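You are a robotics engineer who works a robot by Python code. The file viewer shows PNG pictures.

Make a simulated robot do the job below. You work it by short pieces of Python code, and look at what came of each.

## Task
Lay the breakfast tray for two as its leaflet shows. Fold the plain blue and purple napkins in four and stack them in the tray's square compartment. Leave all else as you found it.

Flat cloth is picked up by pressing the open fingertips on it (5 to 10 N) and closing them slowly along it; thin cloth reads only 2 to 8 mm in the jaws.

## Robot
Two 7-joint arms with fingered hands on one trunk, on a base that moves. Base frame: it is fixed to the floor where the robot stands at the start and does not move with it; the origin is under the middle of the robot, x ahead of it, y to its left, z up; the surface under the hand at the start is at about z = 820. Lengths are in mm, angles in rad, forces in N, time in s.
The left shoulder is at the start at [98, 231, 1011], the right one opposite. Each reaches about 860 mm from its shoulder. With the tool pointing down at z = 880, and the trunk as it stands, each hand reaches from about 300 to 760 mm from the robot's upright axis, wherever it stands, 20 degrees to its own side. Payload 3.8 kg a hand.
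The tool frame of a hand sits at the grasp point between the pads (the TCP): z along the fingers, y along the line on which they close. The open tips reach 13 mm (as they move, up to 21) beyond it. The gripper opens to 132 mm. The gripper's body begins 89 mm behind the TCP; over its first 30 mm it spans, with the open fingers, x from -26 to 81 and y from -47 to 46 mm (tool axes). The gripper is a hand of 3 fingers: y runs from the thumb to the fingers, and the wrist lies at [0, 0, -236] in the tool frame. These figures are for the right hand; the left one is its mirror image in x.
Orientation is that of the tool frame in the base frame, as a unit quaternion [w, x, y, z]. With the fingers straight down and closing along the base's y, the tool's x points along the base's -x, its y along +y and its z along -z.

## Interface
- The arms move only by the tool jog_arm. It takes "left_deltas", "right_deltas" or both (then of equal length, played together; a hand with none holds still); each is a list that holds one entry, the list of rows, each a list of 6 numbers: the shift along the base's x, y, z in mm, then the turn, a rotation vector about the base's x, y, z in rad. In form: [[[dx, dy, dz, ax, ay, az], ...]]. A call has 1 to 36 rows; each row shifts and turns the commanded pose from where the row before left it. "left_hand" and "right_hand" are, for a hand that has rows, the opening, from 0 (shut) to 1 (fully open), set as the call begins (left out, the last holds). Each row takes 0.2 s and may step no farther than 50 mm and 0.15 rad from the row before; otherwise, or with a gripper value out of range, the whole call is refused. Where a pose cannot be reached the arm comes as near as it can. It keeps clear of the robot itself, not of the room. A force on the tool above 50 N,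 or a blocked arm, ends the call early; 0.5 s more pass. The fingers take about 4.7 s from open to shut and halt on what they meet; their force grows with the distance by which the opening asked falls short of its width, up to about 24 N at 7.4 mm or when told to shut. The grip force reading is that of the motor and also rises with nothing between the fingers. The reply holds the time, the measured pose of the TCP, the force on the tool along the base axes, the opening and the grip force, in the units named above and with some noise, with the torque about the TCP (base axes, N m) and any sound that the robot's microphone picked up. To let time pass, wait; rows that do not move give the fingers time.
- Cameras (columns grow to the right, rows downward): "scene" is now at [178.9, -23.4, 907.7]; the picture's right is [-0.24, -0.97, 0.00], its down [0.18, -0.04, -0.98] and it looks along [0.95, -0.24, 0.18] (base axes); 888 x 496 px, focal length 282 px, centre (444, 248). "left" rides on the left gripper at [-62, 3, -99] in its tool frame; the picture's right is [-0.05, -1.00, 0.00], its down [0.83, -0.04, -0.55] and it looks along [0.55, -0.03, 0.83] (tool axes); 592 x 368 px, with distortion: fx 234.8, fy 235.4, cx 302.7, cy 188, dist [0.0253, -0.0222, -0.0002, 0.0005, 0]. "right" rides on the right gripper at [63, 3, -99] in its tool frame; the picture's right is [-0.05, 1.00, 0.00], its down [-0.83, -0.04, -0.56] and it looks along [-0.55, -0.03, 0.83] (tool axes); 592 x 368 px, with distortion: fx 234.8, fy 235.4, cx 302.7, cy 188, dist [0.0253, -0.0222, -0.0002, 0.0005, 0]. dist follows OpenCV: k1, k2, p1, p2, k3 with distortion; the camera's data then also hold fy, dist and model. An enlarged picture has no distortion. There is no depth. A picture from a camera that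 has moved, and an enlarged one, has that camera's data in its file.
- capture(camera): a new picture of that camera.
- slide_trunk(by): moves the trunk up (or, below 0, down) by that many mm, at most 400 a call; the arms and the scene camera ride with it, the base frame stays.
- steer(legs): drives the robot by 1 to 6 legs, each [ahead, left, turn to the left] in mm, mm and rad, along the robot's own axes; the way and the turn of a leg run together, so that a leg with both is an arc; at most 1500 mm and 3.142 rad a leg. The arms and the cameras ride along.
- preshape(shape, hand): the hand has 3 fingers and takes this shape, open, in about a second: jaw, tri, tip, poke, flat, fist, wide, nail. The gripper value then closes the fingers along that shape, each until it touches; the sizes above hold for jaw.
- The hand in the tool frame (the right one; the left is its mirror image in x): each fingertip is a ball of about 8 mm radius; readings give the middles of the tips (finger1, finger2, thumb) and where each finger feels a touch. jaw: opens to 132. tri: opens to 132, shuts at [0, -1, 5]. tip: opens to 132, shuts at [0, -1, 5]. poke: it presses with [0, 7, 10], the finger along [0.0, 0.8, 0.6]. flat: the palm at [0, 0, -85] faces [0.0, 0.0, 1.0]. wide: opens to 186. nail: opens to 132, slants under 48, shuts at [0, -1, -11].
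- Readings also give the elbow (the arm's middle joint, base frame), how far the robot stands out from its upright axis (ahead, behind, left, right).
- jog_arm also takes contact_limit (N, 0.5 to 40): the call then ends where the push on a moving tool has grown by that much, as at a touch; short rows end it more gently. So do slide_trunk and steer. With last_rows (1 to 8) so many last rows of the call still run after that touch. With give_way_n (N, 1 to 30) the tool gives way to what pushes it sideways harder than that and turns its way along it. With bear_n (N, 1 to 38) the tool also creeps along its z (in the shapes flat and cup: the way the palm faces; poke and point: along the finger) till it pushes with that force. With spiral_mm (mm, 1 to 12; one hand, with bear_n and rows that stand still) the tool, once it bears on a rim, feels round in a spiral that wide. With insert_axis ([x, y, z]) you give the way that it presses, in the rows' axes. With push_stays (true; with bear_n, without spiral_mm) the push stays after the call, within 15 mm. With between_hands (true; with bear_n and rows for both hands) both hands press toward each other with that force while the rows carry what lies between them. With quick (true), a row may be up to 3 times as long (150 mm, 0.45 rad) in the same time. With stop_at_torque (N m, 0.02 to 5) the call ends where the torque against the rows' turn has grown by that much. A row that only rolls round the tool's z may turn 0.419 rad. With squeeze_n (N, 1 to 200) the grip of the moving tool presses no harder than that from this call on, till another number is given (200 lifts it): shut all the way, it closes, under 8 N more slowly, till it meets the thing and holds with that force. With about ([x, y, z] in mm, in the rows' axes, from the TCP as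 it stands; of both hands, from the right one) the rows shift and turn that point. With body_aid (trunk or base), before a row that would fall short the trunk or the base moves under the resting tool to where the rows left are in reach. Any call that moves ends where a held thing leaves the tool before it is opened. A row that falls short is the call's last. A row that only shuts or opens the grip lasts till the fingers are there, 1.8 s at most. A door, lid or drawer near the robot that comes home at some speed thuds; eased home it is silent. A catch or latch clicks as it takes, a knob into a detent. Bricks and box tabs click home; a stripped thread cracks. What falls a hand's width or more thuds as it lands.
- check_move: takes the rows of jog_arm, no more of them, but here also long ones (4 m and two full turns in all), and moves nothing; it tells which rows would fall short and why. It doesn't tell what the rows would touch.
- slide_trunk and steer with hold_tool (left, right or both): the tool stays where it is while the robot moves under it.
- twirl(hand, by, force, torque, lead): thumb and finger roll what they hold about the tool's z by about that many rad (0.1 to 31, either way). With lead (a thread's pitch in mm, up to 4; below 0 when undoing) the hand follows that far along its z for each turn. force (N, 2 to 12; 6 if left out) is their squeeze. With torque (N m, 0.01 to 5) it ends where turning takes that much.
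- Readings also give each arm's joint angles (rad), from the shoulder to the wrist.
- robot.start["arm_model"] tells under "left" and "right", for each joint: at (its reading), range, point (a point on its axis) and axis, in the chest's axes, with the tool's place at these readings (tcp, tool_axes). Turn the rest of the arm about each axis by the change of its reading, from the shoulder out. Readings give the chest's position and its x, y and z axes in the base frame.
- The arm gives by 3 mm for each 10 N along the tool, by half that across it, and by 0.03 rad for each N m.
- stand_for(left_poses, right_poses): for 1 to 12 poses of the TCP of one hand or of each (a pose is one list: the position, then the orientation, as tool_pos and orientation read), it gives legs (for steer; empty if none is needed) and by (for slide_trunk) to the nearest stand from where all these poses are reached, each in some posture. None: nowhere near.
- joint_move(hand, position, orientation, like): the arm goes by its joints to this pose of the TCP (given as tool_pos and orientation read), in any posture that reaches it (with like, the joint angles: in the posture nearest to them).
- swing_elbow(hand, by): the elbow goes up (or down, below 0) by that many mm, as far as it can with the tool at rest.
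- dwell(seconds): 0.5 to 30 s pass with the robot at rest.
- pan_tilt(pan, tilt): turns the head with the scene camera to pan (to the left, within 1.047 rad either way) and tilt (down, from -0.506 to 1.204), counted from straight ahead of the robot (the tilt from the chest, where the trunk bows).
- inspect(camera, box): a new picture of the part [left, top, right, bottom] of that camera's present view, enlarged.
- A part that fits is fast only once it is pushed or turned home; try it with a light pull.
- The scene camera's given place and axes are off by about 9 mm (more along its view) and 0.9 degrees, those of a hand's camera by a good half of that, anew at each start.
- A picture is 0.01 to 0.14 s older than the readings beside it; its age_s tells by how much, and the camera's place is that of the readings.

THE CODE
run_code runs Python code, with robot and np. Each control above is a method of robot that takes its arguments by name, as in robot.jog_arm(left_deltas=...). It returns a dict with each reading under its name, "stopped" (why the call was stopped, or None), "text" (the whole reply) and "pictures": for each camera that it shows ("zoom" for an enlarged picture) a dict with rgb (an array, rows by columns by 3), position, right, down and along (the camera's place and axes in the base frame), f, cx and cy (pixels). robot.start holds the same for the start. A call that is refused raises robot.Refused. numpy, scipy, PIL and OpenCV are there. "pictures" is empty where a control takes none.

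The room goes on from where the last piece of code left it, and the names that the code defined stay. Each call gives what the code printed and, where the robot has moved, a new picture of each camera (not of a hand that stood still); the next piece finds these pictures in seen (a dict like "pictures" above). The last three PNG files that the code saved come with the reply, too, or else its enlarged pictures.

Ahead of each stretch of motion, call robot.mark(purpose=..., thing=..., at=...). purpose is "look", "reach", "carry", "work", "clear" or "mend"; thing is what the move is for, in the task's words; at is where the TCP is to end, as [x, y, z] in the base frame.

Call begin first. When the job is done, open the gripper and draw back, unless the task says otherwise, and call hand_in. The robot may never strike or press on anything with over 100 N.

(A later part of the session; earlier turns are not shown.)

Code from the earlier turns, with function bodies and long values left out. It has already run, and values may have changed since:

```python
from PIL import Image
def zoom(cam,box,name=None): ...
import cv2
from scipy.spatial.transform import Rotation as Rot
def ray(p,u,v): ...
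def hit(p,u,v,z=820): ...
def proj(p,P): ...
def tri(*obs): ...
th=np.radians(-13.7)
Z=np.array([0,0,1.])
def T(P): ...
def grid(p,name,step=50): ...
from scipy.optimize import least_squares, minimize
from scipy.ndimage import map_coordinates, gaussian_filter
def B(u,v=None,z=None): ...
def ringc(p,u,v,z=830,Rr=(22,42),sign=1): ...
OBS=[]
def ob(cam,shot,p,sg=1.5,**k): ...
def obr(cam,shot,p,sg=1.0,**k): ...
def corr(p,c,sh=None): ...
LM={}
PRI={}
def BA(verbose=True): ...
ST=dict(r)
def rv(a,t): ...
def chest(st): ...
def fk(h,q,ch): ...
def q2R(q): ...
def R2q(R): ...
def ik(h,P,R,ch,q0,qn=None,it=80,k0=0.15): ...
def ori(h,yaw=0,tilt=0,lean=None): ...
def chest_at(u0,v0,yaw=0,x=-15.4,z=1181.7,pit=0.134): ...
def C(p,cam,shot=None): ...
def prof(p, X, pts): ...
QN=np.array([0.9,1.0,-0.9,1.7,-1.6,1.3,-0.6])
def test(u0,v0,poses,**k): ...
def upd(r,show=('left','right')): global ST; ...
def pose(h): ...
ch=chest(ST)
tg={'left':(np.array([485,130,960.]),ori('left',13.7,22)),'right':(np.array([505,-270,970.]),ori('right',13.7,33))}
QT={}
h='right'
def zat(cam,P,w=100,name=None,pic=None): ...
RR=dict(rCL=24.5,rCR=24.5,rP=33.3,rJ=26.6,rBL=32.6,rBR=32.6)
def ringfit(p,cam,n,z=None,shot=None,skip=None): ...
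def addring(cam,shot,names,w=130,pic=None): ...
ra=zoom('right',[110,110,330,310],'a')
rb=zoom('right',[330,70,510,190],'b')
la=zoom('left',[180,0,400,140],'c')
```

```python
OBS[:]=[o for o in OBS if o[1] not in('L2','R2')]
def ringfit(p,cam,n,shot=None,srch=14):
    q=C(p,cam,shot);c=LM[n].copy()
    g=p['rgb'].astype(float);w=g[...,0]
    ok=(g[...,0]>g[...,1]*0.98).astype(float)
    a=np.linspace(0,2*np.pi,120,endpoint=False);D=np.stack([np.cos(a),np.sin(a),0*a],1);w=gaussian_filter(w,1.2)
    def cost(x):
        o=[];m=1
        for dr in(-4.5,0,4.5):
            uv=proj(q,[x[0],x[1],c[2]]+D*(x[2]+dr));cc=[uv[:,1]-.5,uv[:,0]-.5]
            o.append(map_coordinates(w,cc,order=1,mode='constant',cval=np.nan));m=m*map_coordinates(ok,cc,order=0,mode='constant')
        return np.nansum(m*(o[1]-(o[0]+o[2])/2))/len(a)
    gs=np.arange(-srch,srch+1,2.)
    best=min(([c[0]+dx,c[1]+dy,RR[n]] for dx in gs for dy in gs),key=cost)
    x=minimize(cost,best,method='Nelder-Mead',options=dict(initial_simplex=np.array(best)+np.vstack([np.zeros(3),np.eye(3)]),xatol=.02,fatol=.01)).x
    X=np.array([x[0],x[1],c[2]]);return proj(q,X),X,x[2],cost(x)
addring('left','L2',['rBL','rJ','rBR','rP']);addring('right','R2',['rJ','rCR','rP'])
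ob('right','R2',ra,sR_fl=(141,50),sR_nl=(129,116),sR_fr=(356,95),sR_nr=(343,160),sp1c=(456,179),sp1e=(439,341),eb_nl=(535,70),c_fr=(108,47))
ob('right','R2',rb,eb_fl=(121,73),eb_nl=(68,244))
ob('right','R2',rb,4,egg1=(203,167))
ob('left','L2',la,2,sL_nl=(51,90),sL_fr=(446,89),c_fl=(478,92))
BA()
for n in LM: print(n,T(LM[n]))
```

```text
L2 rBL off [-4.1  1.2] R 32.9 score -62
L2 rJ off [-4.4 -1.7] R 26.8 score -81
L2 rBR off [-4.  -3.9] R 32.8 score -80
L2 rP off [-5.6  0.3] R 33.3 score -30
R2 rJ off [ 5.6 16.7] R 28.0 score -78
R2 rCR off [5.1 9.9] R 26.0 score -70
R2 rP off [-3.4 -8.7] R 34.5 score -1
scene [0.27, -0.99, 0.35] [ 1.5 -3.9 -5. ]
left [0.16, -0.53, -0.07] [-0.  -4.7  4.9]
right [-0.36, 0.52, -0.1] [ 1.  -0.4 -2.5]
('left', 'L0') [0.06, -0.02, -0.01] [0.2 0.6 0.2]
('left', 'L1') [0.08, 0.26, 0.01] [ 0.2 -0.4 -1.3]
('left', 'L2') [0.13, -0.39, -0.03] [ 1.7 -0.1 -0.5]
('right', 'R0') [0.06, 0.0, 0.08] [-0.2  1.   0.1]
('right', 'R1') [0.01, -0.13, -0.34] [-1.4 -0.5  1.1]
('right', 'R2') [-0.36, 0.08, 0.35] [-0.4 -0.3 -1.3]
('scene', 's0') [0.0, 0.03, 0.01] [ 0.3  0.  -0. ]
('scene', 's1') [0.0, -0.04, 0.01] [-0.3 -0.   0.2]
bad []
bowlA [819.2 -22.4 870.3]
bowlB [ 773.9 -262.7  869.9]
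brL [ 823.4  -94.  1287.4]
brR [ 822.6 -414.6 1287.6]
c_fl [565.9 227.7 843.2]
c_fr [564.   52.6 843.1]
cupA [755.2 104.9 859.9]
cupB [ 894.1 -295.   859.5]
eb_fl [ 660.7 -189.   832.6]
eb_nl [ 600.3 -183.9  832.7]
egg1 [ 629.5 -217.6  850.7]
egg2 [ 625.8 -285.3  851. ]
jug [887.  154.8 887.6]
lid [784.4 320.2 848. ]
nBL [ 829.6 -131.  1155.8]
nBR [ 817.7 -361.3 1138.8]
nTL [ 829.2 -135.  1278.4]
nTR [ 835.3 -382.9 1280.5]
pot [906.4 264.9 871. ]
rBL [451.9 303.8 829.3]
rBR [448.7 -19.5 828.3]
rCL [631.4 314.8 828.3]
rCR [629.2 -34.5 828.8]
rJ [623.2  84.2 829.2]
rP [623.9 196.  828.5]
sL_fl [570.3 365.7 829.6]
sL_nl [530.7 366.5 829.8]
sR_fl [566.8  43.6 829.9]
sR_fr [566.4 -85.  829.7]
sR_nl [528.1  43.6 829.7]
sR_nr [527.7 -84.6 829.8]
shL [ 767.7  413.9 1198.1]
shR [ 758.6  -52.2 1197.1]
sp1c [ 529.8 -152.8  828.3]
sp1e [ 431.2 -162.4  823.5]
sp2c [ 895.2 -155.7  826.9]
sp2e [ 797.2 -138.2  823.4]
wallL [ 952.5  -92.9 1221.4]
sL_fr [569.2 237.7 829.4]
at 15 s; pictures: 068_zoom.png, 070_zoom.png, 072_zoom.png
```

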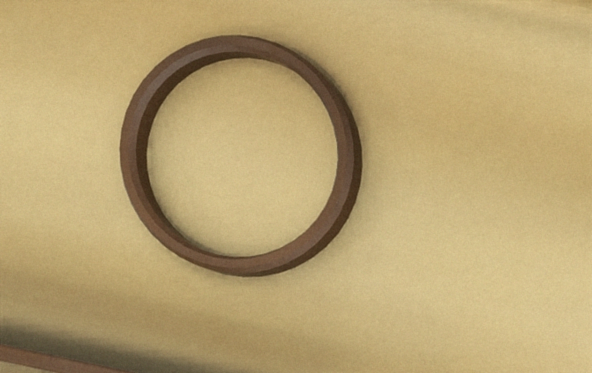

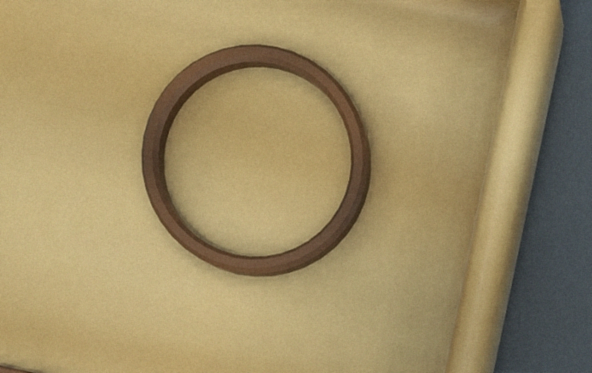

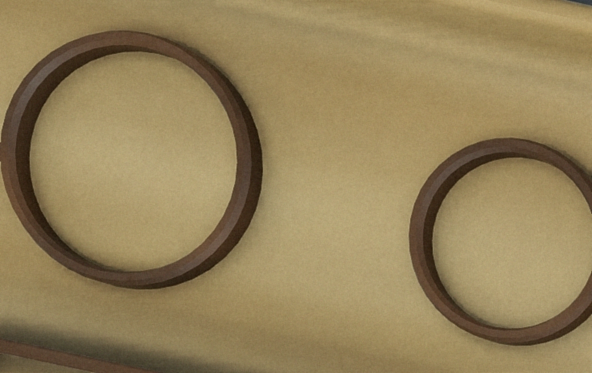

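```python
def base():
    x,y,a=ST['robot x, y, heading'];t=T([x,y,0]);return t[0],t[1],a-th
def drive(u,v,yaw=0,**k):
    x,y,a=ST['robot x, y, heading'];d=rv(Z,-a)@(B(u,v,0)-[x,y,0]);t=th+np.radians(yaw)-a
    if abs(t)>1e-3: d=np.linalg.solve(np.array([[np.sin(t),-(1-np.cos(t))],[1-np.cos(t),np.sin(t)]])/t,d[:2])
    r=upd(robot.steer(legs=[[float(d[0]),float(d[1]),float(t)]],**k));print('base',np.round(base(),3).tolist());return r
robot.mark(purpose='reach',thing='egg cups',at=B(680,130,960).tolist())
drive(195,0)
r=upd(robot.pan_tilt(pan=0.0,tilt=0.68),show=())
```

```text
t=17.0 stop=None
 left T[679.3 130.5 960.2] F[-2.3 -1.2  0.3] gap 132.0 gf 0.1 q [1.29, 0.89, -1.0, 1.99, -2.06, 1.61, -0.28] elb[ 490.  409. 1140.]
 right T[ 700.3 -269.7  970.4] F[-0.1 -0.  -0.4] gap 132.0 gf 0.0 q [1.0, 1.28, -0.81, 2.12, -2.15, 1.34, -0.5] elb[ 394. -510. 1153.]
base [195.451, -2.069, 0.004]
t=18.4 stop=None
at 18 s; pictures: scene, right, left
```

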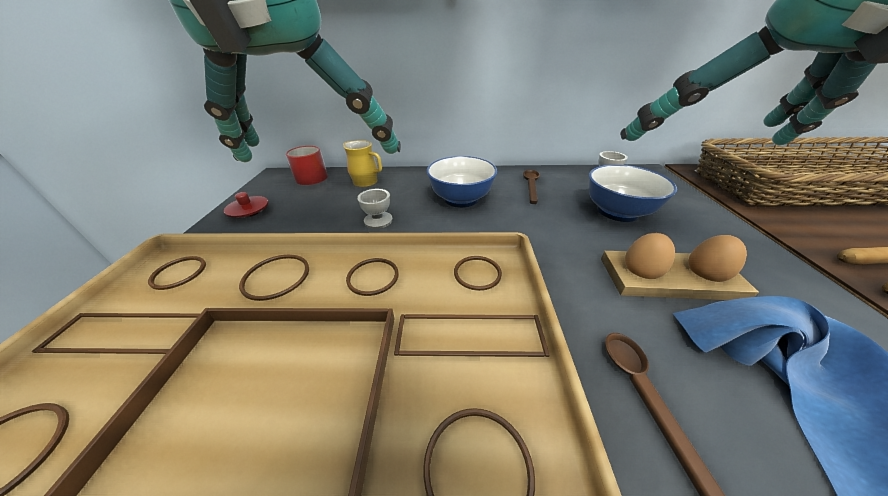

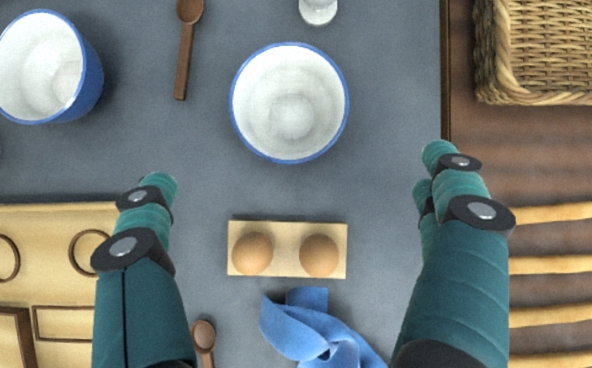

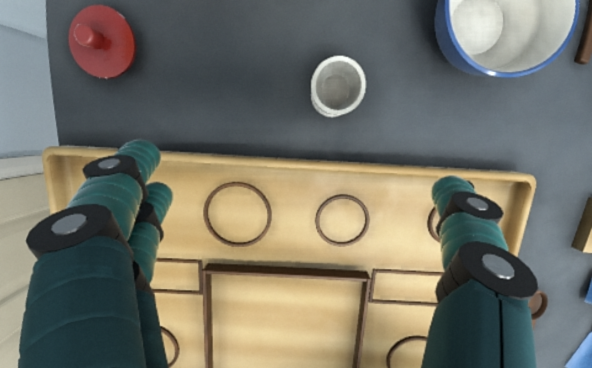

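```python
S3=dict(seen)
addring('scene','s3',['rCL','rP','rJ','rCR','rBR'],w=160,pic=S3['scene']);addring('left','L3',['rP','rJ'],pic=S3['left'])
a3=zoom('scene',[215,130,415,240],'a');b3=zoom('scene',[420,135,690,235],'b');c3=zoom('left',[280,45,400,125],'c')
```

```text
s3 rCL off [-3.1 -4.9] R 24.5 score -65
s3 rP off [-1.2 -2.1] R 32.6 score -69
s3 rJ off [-1.2 -0.2] R 26.6 score -77
s3 rCR off [-1.3  1.7] R 24.6 score -74
s3 rBR off [1.3 0.1] R 31.2 score -47
L3 rP off [0.  0.1] R 33.9 score -78
L3 rJ off [-0.4  0.4] R 26.9 score -94
at 18 s; pictures: a.png, b.png, c.png
```

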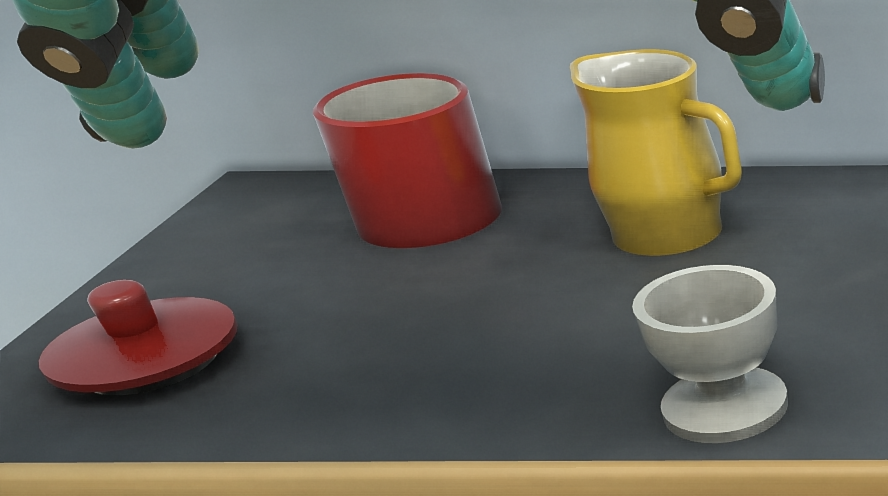

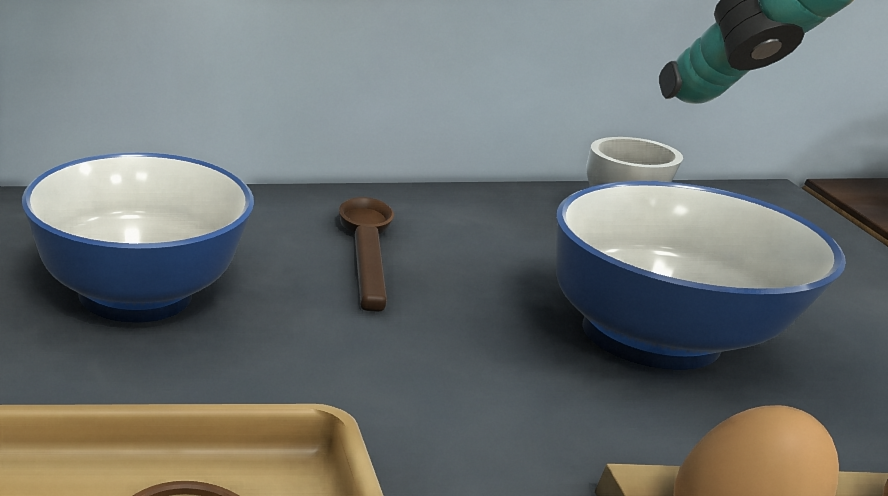

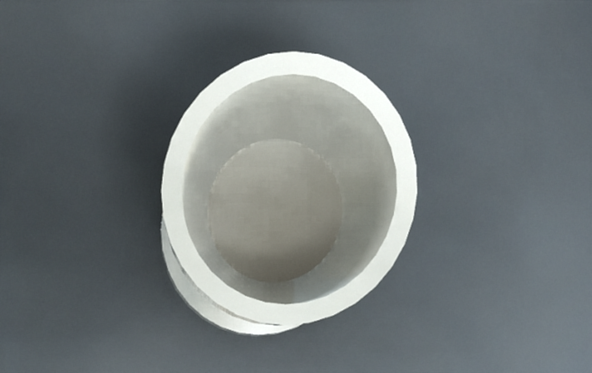

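```python
d3=zoom('right',[150,0,410,170],'a');e3=zoom('right',[205,195,375,300],'b');f3=zoom('left',[45,0,175,85],'c')
```

```text
at 18 s; pictures: a.png, b.png, c.png
```

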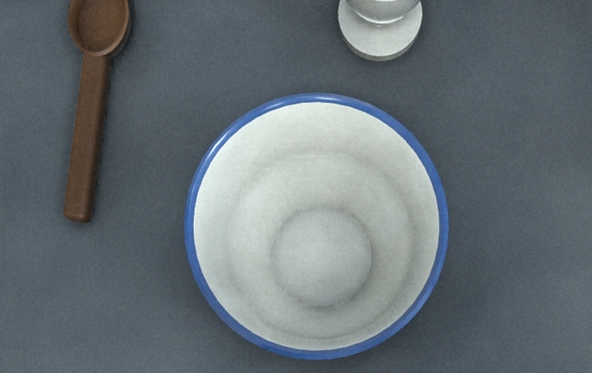

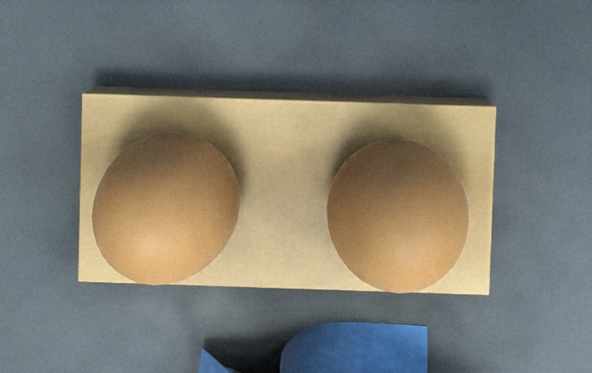

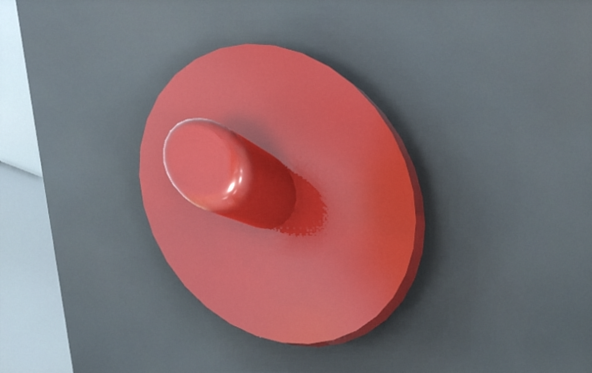

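```python
AA=np.linspace(0,2*np.pi,180,endpoint=False);DD=np.stack([np.cos(AA),np.sin(AA),0*AA],1)
def circ(q,box,z):
    bx=np.array([np.nan if b is None else b for b in box],float);m=~np.isnan(bx)
    c=hit(q,np.nanmean(bx[[0,2]]),np.nanmean(bx[[1,3]]),z)
    def f(x):
        uv=proj(q,[x[0],x[1],z]+DD*x[2]);return (np.r_[uv.min(0),uv.max(0)]-bx)[m]
    s_=least_squares(f,[c[0],c[1],25]);return np.array([s_.x[0],s_.x[1],z]),s_.x[2],np.abs(s_.fun).max()
def obc(cam,shot,p,sg=1.5,**k):
    q=C(p,cam,shot)
    for n,box in k.items():
        X,R,e=circ(q,box,LM[n][2] if n in LM else PRI[n][0]);uv=proj(q,X);OBS.append((cam,shot,p,n,uv[0],uv[1],sg));print(shot,n,T(X),'R',round(R,1),'err',round(e,1))
obc('scene','s3',a3,cupA=(632,265,776,333),pot=(314,72,468,126),jug=(574,49,697,92))
ob('scene','s3',a3,2,lid=(117,292))
obc('scene','s3',b3,bowlA=(22,152,254,248),bowlB=(556,181,845,294),cupB=(590,137,683,168))
ob('scene','s3',b3,2,sp2c=(366,211),sp2e=(374,303),eb_fl=(607,464))
obc('left','L3',c3,cupA=(162,51,417,325))
ob('left','L3',f3,4,lid=(201,163))
obc('right','R3',d3,1.0,bowlB=(184,93,449,360))
ob('right','R3',d3,sp2e=(77,219),sp2c=(99,15))
ob('right','R3',e3,eb_fl=(82,94),eb_nl=(79,281))
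ob('right','R3',e3,4,egg1=(167,208),egg2=(398,215))
ob('right','R3',S3['right'],0.7,sR_fl=(36,307),sp1c=(204,335))
ob('scene','s3',S3['scene'],0.8,c_fl=(206,310),c_fr=(390,310),sR_fl=(403,316),sR_nl=(397,353),sR_fr=(536,317),sR_nr=(547,354),sL_fl=(81,315),sL_nl=(37,351),sp1c=(626,353),eb_nl=(621,288))
BA()
for n in LM: print(n,T(LM[n]))
```

```text
s3 cupA [750.8 104.4 859.9] R 22.4 err 0.2
s3 pot [900.7 261.3 871. ] R 29.4 err 1.0
s3 jug [881.7 153.4 887.6] R 23.2 err 0.9
s3 bowlA [817.  -21.4 870.3] R 54.6 err 0.5
s3 bowlB [ 774.1 -259.8  869.9] R 54.9 err 0.2
s3 cupB [ 893.3 -292.6  859.5] R 22.6 err 0.1
L3 cupA [749.5 103.2 859.9] R 22.8 err 0.4
R3 bowlB [ 774.5 -259.8  869.9] R 55.8 err 0.0
scene [0.55, -1.17, 0.39] [ 1.8 -1.6 -8.1]
left [0.12, -0.46, -0.22] [-1.7 -4.5  4.9]
right [-0.56, 0.64, -0.32] [ 0.8 -1.3 -2.2]
('left', 'L0') [0.08, -0.01, 0.0] [ 0.2  0.6 -0.2]
('left', 'L1') [0.08, 0.27, 0.01] [ 0.  -0.2 -0.5]
('left', 'L2') [0.17, -0.47, -0.01] [ 0.7  0.1 -1.1]
('left', 'L3') [-0.05, 0.06, 0.05] [1.  0.4 0.1]
('right', 'R0') [0.04, 0.07, 0.09] [-0.6  0.9 -0.4]
('right', 'R1') [0.02, -0.09, -0.32] [-2.4 -0.7  0.8]
('right', 'R2') [-0.22, 0.03, 0.35] [-0.6  0.1 -1.3]
('right', 'R3') [-0.05, 0.27, 0.09] [-0.7 -0.3 -0.1]
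('scene', 's0') [0.01, 0.02, 0.01] [ 0.5  0.1 -0.1]
('scene', 's1') [-0.05, -0.02, 0.02] [-0.1 -0.1 -0.1]
('scene', 's3') [0.03, -0.0, -0.03] [-0.1 -0.1  0.6]
bad [('L1', 'cupA', [-0.1, 3.7]), ('s0', 'rCR', [0.1, 2.8]), ('s3', 'eb_nl', [3.8, 0.1])]
bowlA [818.5 -20.7 870.9]
bowlB [ 772.6 -260.5  870.7]
brL [ 820.4  -92.2 1288.5]
brR [ 821.2 -413.7 1288.9]
c_fl [564.1 229.5 842.3]
c_fr [563.1  53.9 842. ]
cupA [749.5 105.6 861.7]
cupB [ 893.1 -293.   860.8]
eb_fl [ 660.5 -187.8  832.5]
eb_nl [ 600.7 -183.3  831.1]
egg1 [ 629.3 -216.9  850.1]
egg2 [ 625.4 -284.6  850.5]
jug [886.9 157.1 888.3]
lid [782.3 322.1 848.4]
nBL [ 827.7 -129.4 1156.8]
nBR [ 816.9 -360.3 1139.8]
nTL [ 826.5 -133.3 1279.6]
nTR [ 833.7 -381.8 1281.9]
pot [909.  268.6 870.9]
rBL [450.1 305.4 828. ]
rBR [447.8 -19.2 826.5]
rCL [629.8 316.9 827.1]
rCR [628.8 -33.  827.4]
rJ [622.5  85.8 828. ]
rP [623.2 197.9 827.1]
sL_fl [568.  367.7 828.8]
sL_nl [528.9 368.6 828.2]
sR_fl [566.1  44.7 828.9]
sR_fr [565.9 -84.2 828.5]
sR_nl [527.2  44.6 828.4]
sR_nr [527.  -84.  828.5]
shL [ 763.2  416.1 1198.9]
shR [ 756.   -50.6 1197.8]
sp1c [ 529.8 -152.4  826.5]
sp1e [ 430.7 -162.3  822.4]
sp2c [ 895.1 -153.9  827.8]
sp2e [ 796.6 -136.3  824.1]
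wallL [ 950.1  -90.7 1223.1]
sL_fr [567.9 239.5 828.1]
at 18 s; pictures: none, as the robot has not moved
```

```python
from scipy.spatial.transform import Slerp
def mkpath(P0,R0,wps,blend=40,step=42,astep=0.13,n=None,v0=0.35,v1=0.22):
    Ps=[np.array(P0,float)]+[B(w[0]) for w in wps];Rs=[R0]
    for w in wps: Rs.append(w[1] if len(w)>1 and w[1] is not None else Rs[-1])
    ang=[np.linalg.norm(Rot.from_matrix(Rs[i+1]@Rs[i].T).as_rotvec()) for i in range(len(wps))]
    L=[max(np.linalg.norm(Ps[i+1]-Ps[i]),ang[i]/astep*step,1e-3) for i in range(len(wps))];S=np.r_[0,np.cumsum(L)]
    sl=Slerp(S,Rot.from_matrix(np.array(Rs)));Pa=np.array(Ps)
    lin=lambda s_:np.array([np.interp(s_,S,Pa[:,k]) for k in range(3)])
    def at(s_):
        s_=min(max(s_,0),S[-1])
        for i in range(1,len(S)-1):
            b=min(blend,L[i-1]/2,L[i]/2)
            if abs(s_-S[i])<b:
                t=(s_-S[i]+b)/(2*b);return (1-t)**2*lin(S[i]-b)+2*t*(1-t)*Pa[i]+t*t*lin(S[i]+b),sl(s_).as_matrix()
        return lin(s_),sl(s_).as_matrix()
    def prof_(n):
        i=np.arange(n);return np.minimum(1,np.minimum(v0+0.33*i,v1+0.26*(n-1-i)))
    m=1
    while prof_(m).sum()*step<S[-1]: m+=1
    m=max(m,n or 0);w=prof_(m);ss=np.cumsum(w)/w.sum()*S[-1]
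    return [at(x) for x in ss]
def rows_of(P0,R0,pts):
    o=[]
    for P,R in pts:
        o.append([float(x) for x in np.r_[P-P0,Rot.from_matrix(R@R0.T).as_rotvec()]]);P0,R0=P,R
    return o
def plan(left=None,right=None,n=None,hold=0,**k):
    W={h:w for h,w in(('left',left),('right',right)) if w is not None}
    m=max([len(mkpath(*pose(h),w,**k)) for h,w in W.items()]+[n or 0])
    return {h+'_deltas':[rows_of(*pose(h),mkpath(*pose(h),w,n=m,**k))+[[0.]*6]*hold] for h,w in W.items()}
PK=('blend','step','astep','n','hold','v0','v1')
def chk(left=None,right=None,**k):
    d=plan(left,right,**k);t=robot.check_move(**d)['text'];print(len(list(d.values())[0][0]),'rows:',t);return t
def go(left=None,right=None,lg=None,rg=None,**k):
    d=plan(left,right,**{a:k.pop(a) for a in PK if a in k})
    if lg is not None: k['left_hand']=float(lg)/132
    if rg is not None: k['right_hand']=float(rg)/132
    return upd(robot.jog_arm(**d,**k),show=[h for h in('left','right') if h+'_deltas' in d])
def grip(h,gap,n=1,**k):
    return upd(robot.jog_arm(**{h+'_deltas':[[[0.]*6]*n],h+'_hand':gap/132},**k),show=[h])
def mark(p,thing,at): robot.mark(purpose=p,thing=thing,at=[round(float(x),1) for x in B(at)])
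def tcp_for(X,R,d=5): return np.array(X,float)-d*T(R[:,2])
def TP(h): return T(ST[h+'_tool_pos'])
Rg=ori('left',0,20);G=tcp_for([749.5,105,852],Rg);print(G)
w=[(G+[-8,0,45],Rg),(G,Rg)]
chk(left=w,n=9)
mark('reach','egg cup',G);r=go(left=w,lg=78,n=9)
print(ST['left_fingertips'])
```

```text
[747.8 105.  856.7]
9 rows: every row is in reach
left fingertips at the last pose, as now bent (base frame): [[782.0, -6.0, 856.0], [760.0, -1.0, 848.0], [735.0, -148.0, 853.0]]
t=20.4 stop=None
 left T[748.2 104.7 857.1] F[-1.8 -1.1  0.4] gap 77.7 gf 0.0 q [1.24, 0.68, -1.12, 1.57, -2.19, 1.4, -0.44] elb[ 505.  356. 1093.]
  left joints allow a turn about the tool's z of: [2.793, -4.014]
[[-11.9, 45.3, 5.5], [12.1, 45.9, 5.8], [0.6, -47.6, 3.9]]
at 20 s; pictures: scene, left
```

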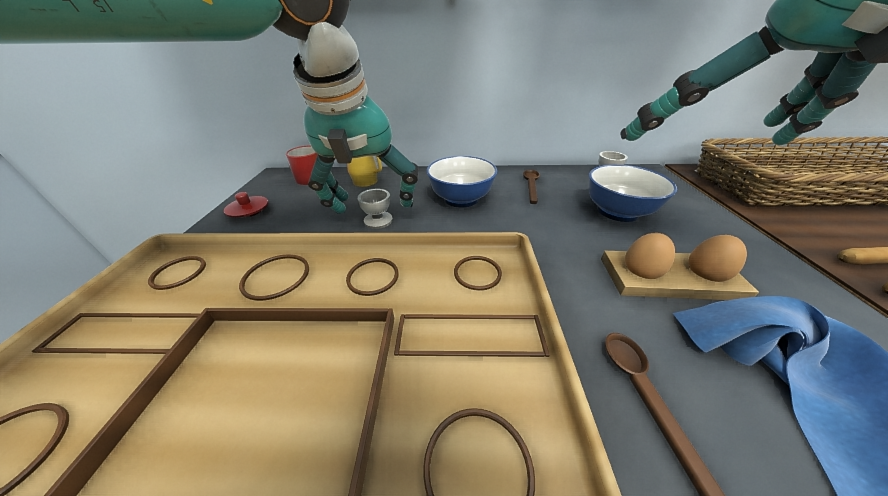

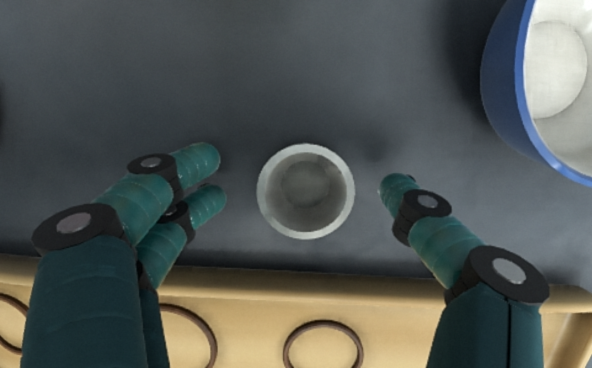

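```python
def tips(h):
    P,R=pose(h);return P+np.array(ST[h+'_fingertips'])@R.T
def over(p,cam,pts=(),circs=(),name='a',shot=None):
    q=C(p,cam,shot);im=p['rgb'].copy()
    for X,R in circs:
        uv=proj(q,np.array(X)+DD*R);cv2.polylines(im,[np.round((uv-.5)*16).astype(np.int32)],True,(255,0,255),1,cv2.LINE_AA,4)
    for X in pts:
        u,v=proj(q,X);rr=8*q['f']/((X-q['position'])@q['along']);cv2.circle(im,(int(u*16),int(v*16)),int(rr*16),(255,255,0),1,cv2.LINE_AA,4)
    Image.fromarray(im).save(name+'.png')
p=zoom('left',[160,100,450,280]);over(p,'left',tips('left'),[(LM['cupA'],22.6)],'a')
p2=zoom('scene',[290,140,440,235]);over(p2,'scene',tips('left'),[(LM['cupA'],22.6)],'b')
X,R,e=circ(C(seen['left'],'left'),(257,143,355,239),LM['cupA'][2]);print(T(X),R)
```

```text
[748.5 105.8 861.7] 22.470807913948548
at 20 s; pictures: a.png, b.png
```

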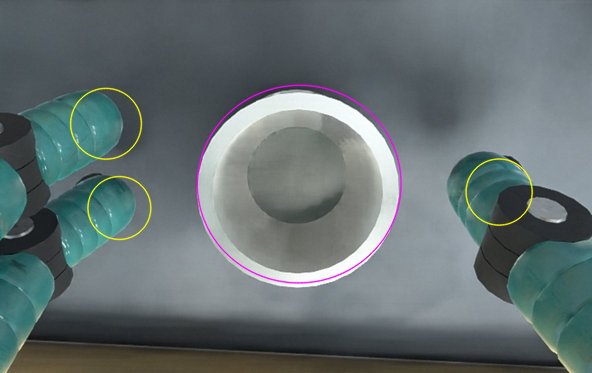

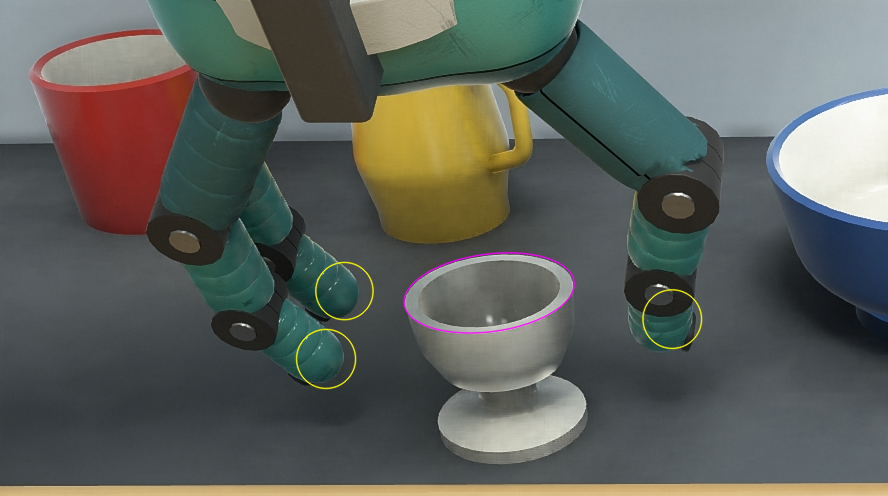

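```python
OFF={'left':np.array([0,3.5,0.]),'right':np.zeros(3)}   # true tool minus told tool, tool axes
def tips(h):
    P,R=pose(h);return P+(np.array(ST[h+'_fingertips'])+OFF[h])@R.T
def tcp_for(h,X,R,d=5): return np.array(X,float)-T(R@(OFF[h]+[0,0,d]))
G=tcp_for('left',[748.7,105.6,852],Rg)
r=go(left=[(G,Rg)],lg=0,squeeze_n=9,n=2,hold=6)
r=grip('left',0)
print(ST['left_fingertips']);print(r['text'])
```

```text
t=22.5 stop=None
 left T[746.7 102.2 856.3] F[-1.9 -1.2  0.6] gap 36.1 gf 8.5 q [1.24, 0.67, -1.12, 1.57, -2.18, 1.4, -0.45] elb[ 507.  354. 1093.]
  left_mean force: [-2.09, -0.38, 0.51] | left_touch: [[-8.8, 20.9, 4.1], [7.6, 22.0, 3.0], [0.6, -21.7, 4.7]] | right_mean force: [-0.09, -0.29, -0.05] | left joints allow a turn about the tool's z of: [2.793, -4.014]
t=22.8 stop=None
 left T[746.7 102.3 856.4] F[-1.9 -0.9  0.6] gap 35.9 gf 8.8 q [1.24, 0.67, -1.12, 1.57, -2.18, 1.4, -0.45] elb[ 507.  354. 1093.]
  left_mean force: [-2.13, -0.42, 0.49] | left_touch: [[-8.6, 21.0, 3.5], [8.1, 22.1, 2.8], [0.1, -20.6, 3.4]] | right_mean force: [-0.05, -0.25, -0.02] | left joints allow a turn about the tool's z of: [2.793, -4.014]
[[-12.0, 24.9, 4.7], [12.1, 26.1, 4.9], [-0.3, -27.4, 4.4]]
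time: 22.8
left_tool_pos: [749.7, -77.5, 856.4]
left_orientation: [0.17, 0.12, 0.978, -0.019]
left_force: [-2.1, -0.4, 0.6]
left_mean force: [-2.13, -0.42, 0.49]
left_wrist_torque: [0.07, -0.3, 0.05]
left_finger_gap: 35.9
left_finger_force: 8.8
left_shape: jaw
left_fingertips: [[-12.0, 24.9, 4.7], [12.1, 26.1, 4.9], [-0.3, -27.4, 4.4]]
left_touch: [[-8.6, 21.0, 3.5], [8.1, 22.1, 2.8], [0.1, -20.6, 3.4]]
left_joint angles: [1.237, 0.674, -1.122, 1.571, -2.182, 1.398, -0.45]
left_elbow: [576.0, 224.2, 1092.9]
right_tool_pos: [617.2, -428.3, 970.1]
right_orientation: [0.033, 0.952, -0.114, 0.282]
right_force: [0.2, -0.2, 0.0]
right_mean force: [-0.05, -0.25, -0.02]
right_wrist_torque: [0.03, 0.01, 0.0]
right_finger_gap: 132.0
right_finger_force: 0.1
right_shape: jaw
right_fingertips: [[12.7, 73.1, 5.4], [-12.1, 73.8, 4.5], [-0.3, -75.0, 3.1]]
right_joint angles: [1.005, 1.276, -0.813, 2.119, -2.155, 1.34, -0.496]
right_elbow: [261.9, -589.1, 1152.0]
left joints allow a turn about the tool's z of: [2.793, -4.014]
trunk travel left (down, up): [-479.0, 2.0]
robot x, y, heading: [189.6, -48.4, -0.235]
stands out: [590.0, 280.0, 420.0, 580.0]
chest position: [174.1, -43.3, 1181.9]
chest axes: [[0.9635, -0.2327, -0.1321], [0.2347, 0.9721, 0.0], [0.1284, -0.031, 0.9912]]
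head pan, tilt: [0.002, 0.682]
at 23 s; pictures: scene, left
```

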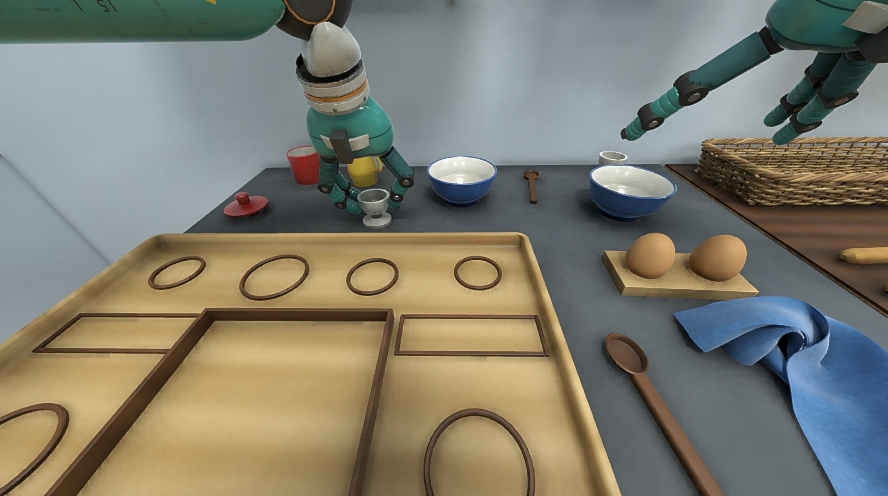

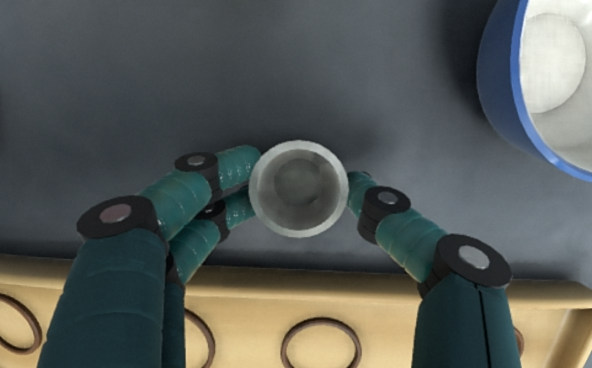

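```python
g0=TP('left');off=np.array([748.7,105.6,0])-g0*[1,1,0]
H=np.r_[T(LM['rCL'])[:2],g0[2]+19]-off
w=[(g0+[0,0,50],Rg),(H+[0,0,35],Rg),(H,Rg)]
mark('carry','egg cup',H-[0,0,11]);r=go(left=w,blend=25)
p=zoom('left',[215,110,385,230]);over(p,'left',[],[(LM['rCL'],22.3),(LM['rCL'],26.7)],'a')
p2=zat('scene',LM['rCL']+[0,0,20],150);over(p2,'scene',tips('left'),[(LM['rCL'],22.3)],'b')
```

```text
t=25.4 stop=None
 left T[628.2 313.8 875. ] F[-1.6 -0.8  0.4] gap 35.6 gf 9.1 q [0.87, 1.4, -0.96, 2.14, -2.06, 1.18, -0.54] elb[ 351.  532. 1158.]
  left_touch: [[-8.5, 21.4, 3.2], [7.5, 22.0, 3.0], [-0.1, -21.4, 4.2]] | left joints allow a turn about the tool's z of: [2.443, -4.189]
at 25 s; pictures: scene, left, a.png, b.png
```

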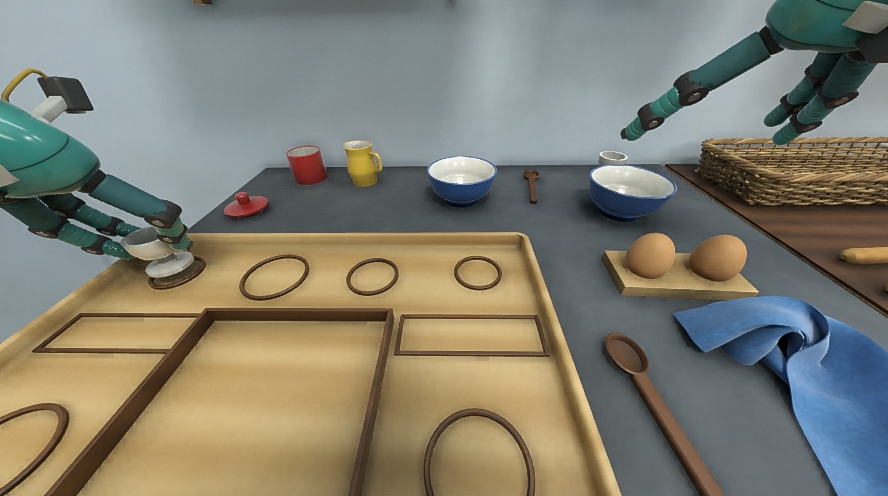

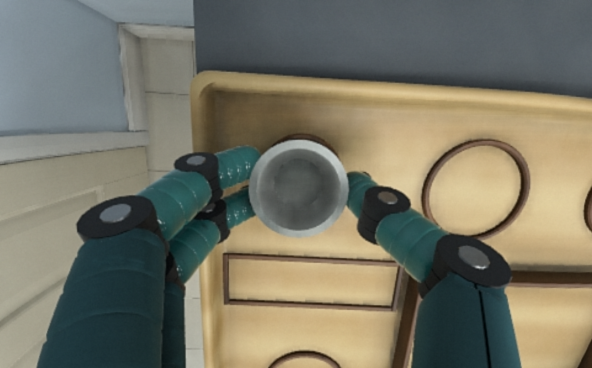

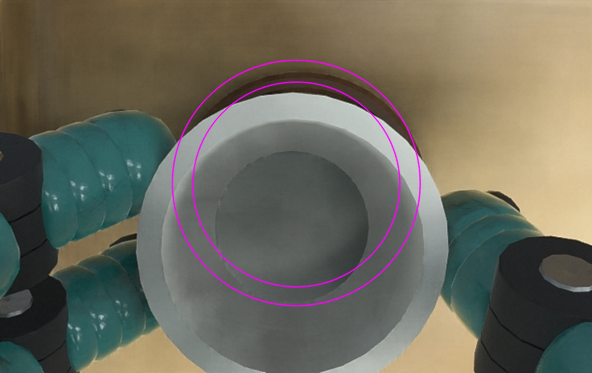

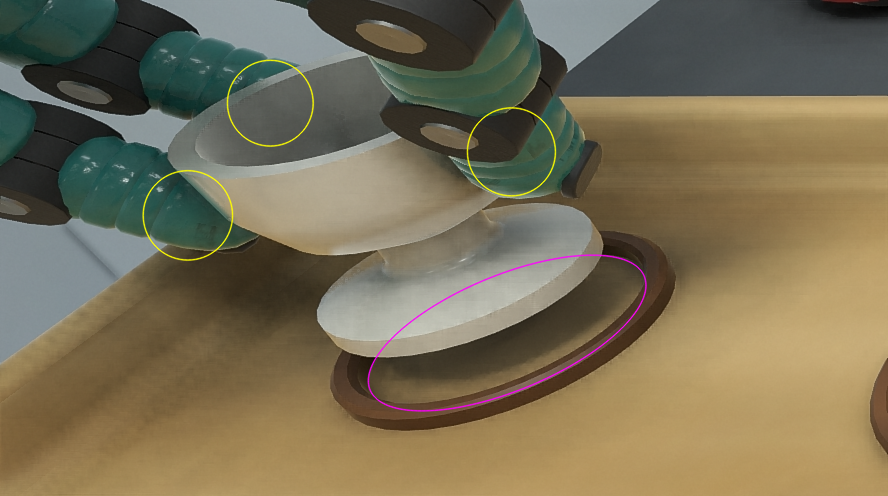

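```python
def cfit(q,pts,z,R=None):
    X=np.array([hit(q,u,v,z) for u,v in pts])[:,:2]
    f=lambda x:np.linalg.norm(X-x[:2],axis=1)-(R or x[2])
    best=None
    for d in([0,0],[15,0],[-15,0],[0,15],[0,-15]):
        s_=least_squares(f,np.r_[X.mean(0)+d,R or 25])
        if best is None or s_.cost<best.cost: best=s_
    return T(np.r_[best.x[:2],z]),round(float(R or best.x[2]),1),round(float(np.abs(best.fun).max()),1)
q=C(p,'left')
print('rim',cfit(q,[(137,248),(160,168),(218,112),(297,92),(375,115),(430,175),(448,245),(425,325),(172,345)],880.3))
print('ring',cfit(q,[(205,112),(250,81),(302,72),(360,88),(400,120),(421,160)],826.5,26.9))
q=C(p2,'scene')
for z in(838,840,842):
    X,R,e=circ(q,(317,203,600,341),z);print('foot',T(X),R,e)
X,R,e=circ(q,(330,231,676,425),826.5);print('ring',T(X),R,e)
```

```text
rim (array([629.1, 317.8, 880.3]), 22.7, 0.3)
ring (array([627.5, 316. , 826.5]), 26.9, 0.4)
foot [635.8 324.5 838. ] 21.942681196388754 5.126818762576789
foot [633.5 321.4 840. ] 21.73558458455557 5.1268189239086155
foot [631.2 318.4 842. ] 21.528487963717186 5.126818988017249
ring [632.5 319.7 826.5] 27.99639333689885 0.34690537709249725
at 25 s; pictures: none, as the robot has not moved
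```

```python
def lower(h,dxy=(0,0),dz=18,lim=3,first=3,**k):
    d=B(dxy[0],dxy[1],0);rows=[[float(d[0]),float(d[1]),-first,0,0,0]]
    n=int(np.ceil((dz-first)/2.5));rows+=[[0,0,-(dz-first)/n,0,0,0]]*n
    return upd(robot.jog_arm(**{h+'_deltas':[rows]},contact_limit=lim,**k),show=[h])
r=lower('left',(-1.6,-1.9),18)
p2=zat('scene',LM['rCL']+[0,0,20],150,'b');print(TP('left')[2]-g0[2])
```

```text
t=27.3 stop=stopped in row 7 (left hand): the force on the tool changed by as much as was asked; the commanded pose now lies on the row's line, as far along as the tool got
 left T[626.8 312.2 863.5] F[-2.  -0.9  1.1] gap 35.9 gf 9.2 q [0.86, 1.39, -0.97, 2.13, -2.09, 1.18, -0.53] elb[ 352.  531. 1151.]
  left_touch: [[-9.3, 20.4, 4.0], [8.0, 22.7, 3.5], [-0.9, -21.5, 4.8]] | left joints allow a turn about the tool's z of: [2.618, -4.363] | stopped in row 7 (left hand): the force on the tool changed by as much as was asked; the commanded pose now lies on the row's line, as far along as the tool got
7.100000000000023
at 27 s; pictures: scene, left, b.png
```

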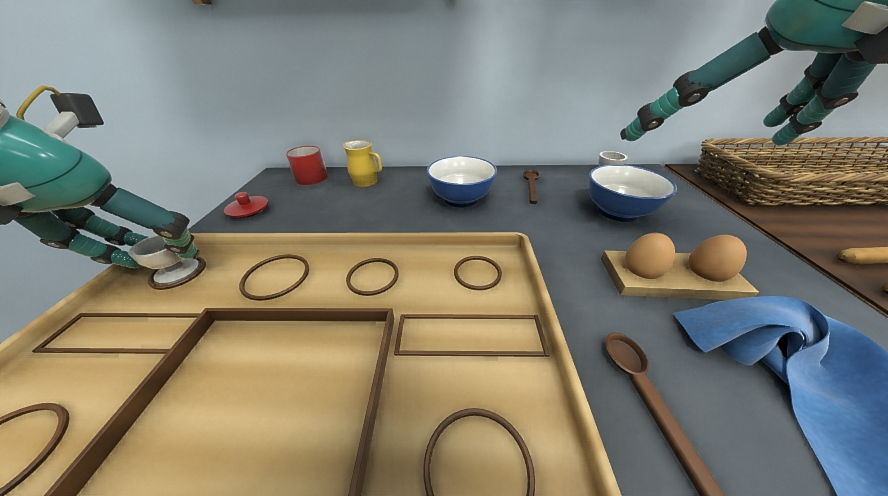

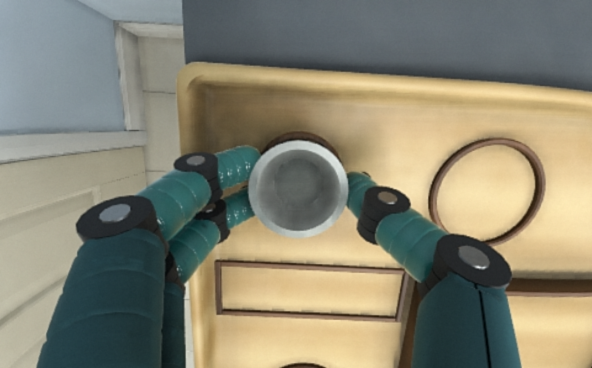

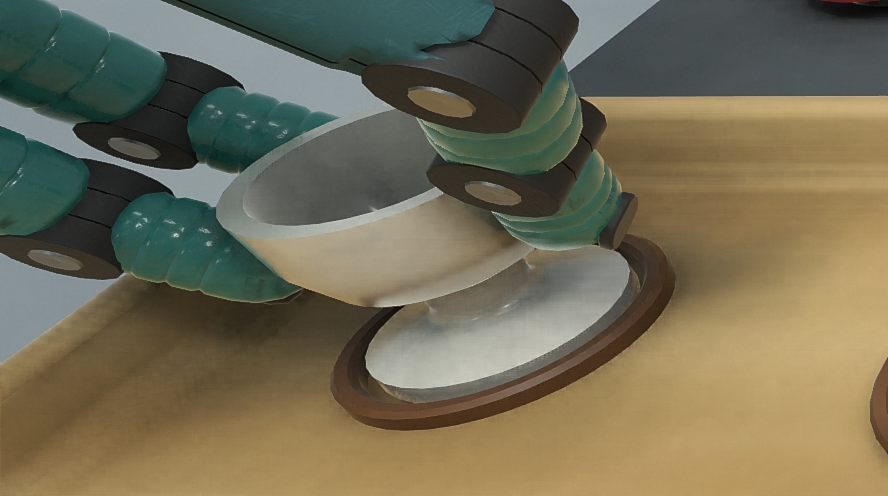

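```python
def release(h,gap,wps,wait=4,**k):
    d=plan(**{h:wps},**{a:k.pop(a) for a in PK if a in k});d[h+'_deltas'][0]=[[0.]*6]*wait+d[h+'_deltas'][0]
    return upd(robot.jog_arm(**d,**{h+'_hand':gap/132},**k),show=[h])
c=TP('left');Rp=ori('left',0,35);Gp=tcp_for('left',[906,266,850],Rp)
mark('clear','egg cup',c+[0,0,50])
w=[(c+[0,0,55],Rg),(np.array([760,285,915]),ori('left',0,30)),(Gp+[-14,0,43],Rp)]
chk(left=w)
r=grip('left',60,n=3)
mark('reach','red pot',Gp);r=go(left=w,lg=94)
p=zoom('left',[150,60,560,310],'a')
```

```text
11 rows: every row is in reach
left fingertips at the last pose, as now bent (base frame): [[944.0, 66.0, 900.0], [925.0, 71.0, 886.0], [921.0, 17.0, 894.0]]
t=28.9 stop=None
 left T[626.9 312.3 863.2] F[-1.9 -0.9  0.6] gap 59.2 gf 0.0 q [0.86, 1.38, -0.97, 2.13, -2.09, 1.18, -0.53] elb[ 352.  531. 1150.]
  left_mean force: [-2.26, -0.42, 0.79] | right_mean force: [0.15, -0.12, 0.16] | left joints allow a turn about the tool's z of: [2.618, -4.363]
t=31.4 stop=None
 left T[888.8 262.2 897.3] F[-3.7 -1.9  0.1] gap 93.7 gf 0.0 q [1.21, 0.83, -0.99, 1.21, -2.19, 1.03, -0.9] elb[ 488.  400. 1110.]
  left joints allow a turn about the tool's z of: [2.269, -4.363]
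at 31 s; pictures: scene, left, a.png
```

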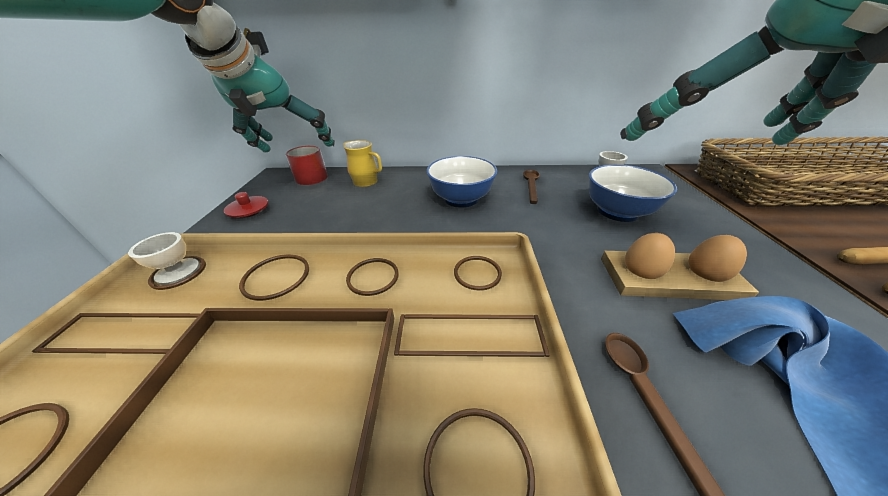

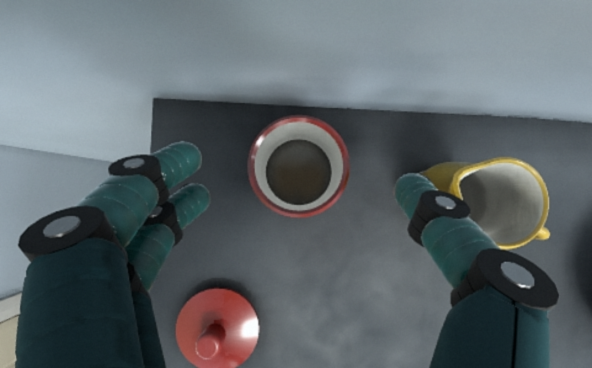

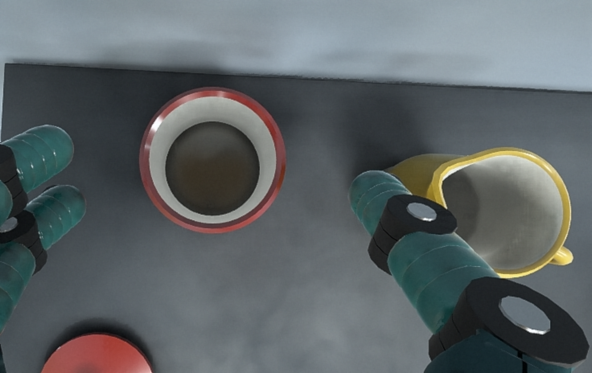

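```python
L4=seen['left'];pL4=p
obc('left','L4',p,pot=(139,87,288,234))
q=C(p,'left');print('jugrim',cfit(q,[(571,212),(560,178),(535,154),(566,245),(540,270),(505,279)],888),'spout',T(hit(q,432,182,888)),'handle',T(hit(q,571,260,872)))
ob('left','L4',L4,1.0,lid=(207,348))
ps=zoom('scene',[215,70,385,190],'b')
```

```text
L4 pot [903.2 266.2 870.9] R 30.5 err 0.4
jugrim (array([886.6, 157.5, 888. ]), 24.1, 0.6) spout [896.9 186.2 888. ] handle [868.1 115.5 872. ]
at 31 s; pictures: b.png
```

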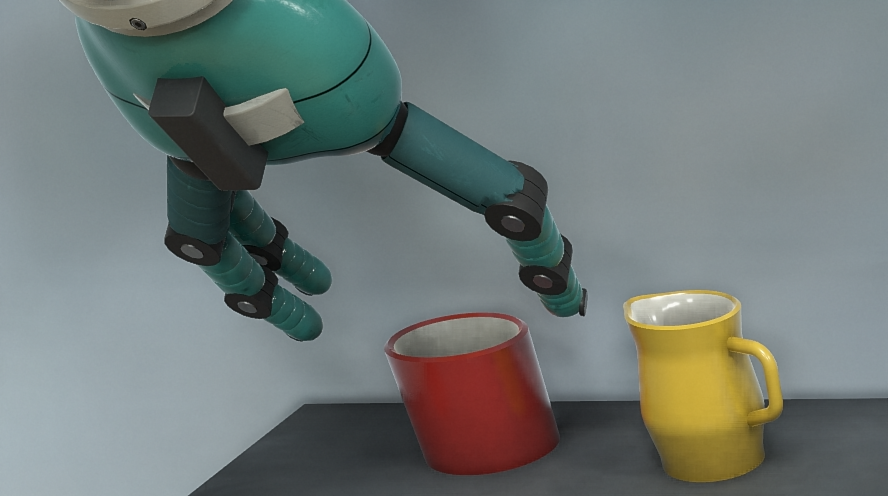

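```python
P,R=pose('left')
def intool(q,u,v,x,h='left'):
    P,R=pose(h);o,d=ray(q,u,v);o=R.T@(o-P);d=R.T@d;return o+d*(x-o[0])/d[0]-OFF[h]
qs=C(ps,'scene');ql=C(L4,'left')
print('scene thumb: mid',intool(qs,512,224,11),'dist',intool(qs,542,281,9),'outer',intool(qs,547,195,0),'tip',intool(qs,562,298,0))
print('scene finger: mid',intool(qs,192,251,22),'dist',intool(qs,246,308,21),'tip',intool(qs,303,322,12))
print('hand thumb: mid',intool(ql,517,273,-11),'dist',intool(ql,446,202,-9),'outer',intool(ql,558,293,-11))
print('hand finger: mid',intool(ql,62,227,-22),'dist',intool(ql,134,163,-21),'outer',intool(ql,19,242,-22))
print('box',intool(qs,220,190,45),intool(qs,260,188,45),intool(qs,158,78,60))
print(ST['left_fingertips'])
```

```text
scene thumb: mid [ 11.  -62.  -49.5] dist [  9.  -57.7 -14.7] outer [  0.  -74.8 -51.6] tip [  0.  -55.2   7.7]
scene finger: mid [ 22.   56.8 -51. ] dist [ 21.   60.5 -16.4] tip [12.  52.7  5.1]
hand thumb: mid [-11.  -59.9 -51.1] dist [ -9.  -58.3 -16.4] outer [-11.  -66.7 -57.1]
hand finger: mid [-22.   56.3 -52.2] dist [-21.   59.7 -18.6] outer [-22.   61.9 -57.5]
box [  45.     1.5 -106.5] [  45.   -11.9 -107. ] [  60.   -25.6 -163.7]
[[-11.4, 55.5, 5.0], [11.7, 55.0, 5.4], [0.1, -54.9, 4.2]]
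at 31 s; pictures: none, as the robot has not moved
```

```python
Gp=tcp_for('left',[903.4,266.2,851],Rp)
r=go(left=[(Gp+[-2,0,22],Rp),(Gp,Rp)],lg=80,n=5)
r=grip('left',0,n=2,squeeze_n=12)
r=grip('left',0)
p=zoom('left',[190,90,410,260],'a')
```

```text
t=32.7 stop=None
 left T[901.1 262.1 854.6] F[-3.6 -2.1  0.5] gap 79.6 gf 0.1 q [1.18, 0.75, -1.02, 1.07, -2.23, 0.94, -0.92] elb[ 493.  380. 1091.]
  left joints allow a turn about the tool's z of: [2.269, -4.363]
t=34.5 stop=None
 left T[901.1 262.2 854.9] F[-3.6 -1.9  0.5] gap 53.2 gf 11.9 q [1.18, 0.75, -1.02, 1.07, -2.23, 0.94, -0.92] elb[ 493.  381. 1091.]
  left_mean force: [-3.9, -0.9, 0.51] | left_touch: [[-11.3, 28.1, 3.8], [10.4, 27.9, 6.2], [-0.5, -30.0, 5.5]] | right_mean force: [0.16, -0.14, 0.07] | left joints allow a turn about the tool's z of: [2.269, -4.363]
t=34.8 stop=None
 left T[901.1 262.2 854.9] F[-3.6 -1.7  0.3] gap 53.2 gf 12.0 q [1.18, 0.75, -1.02, 1.07, -2.23, 0.94, -0.92] elb[ 493.  381. 1091.]
  left_mean force: [-4.0, -0.98, 0.52] | left_touch: [[-11.3, 28.1, 3.2], [10.1, 28.2, 5.2], [-1.4, -30.2, 4.9]] | right_mean force: [0.14, -0.16, 0.04] | left joints allow a turn about the tool's z of: [2.269, -4.363]
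at 35 s; pictures: scene, left, a.png
```

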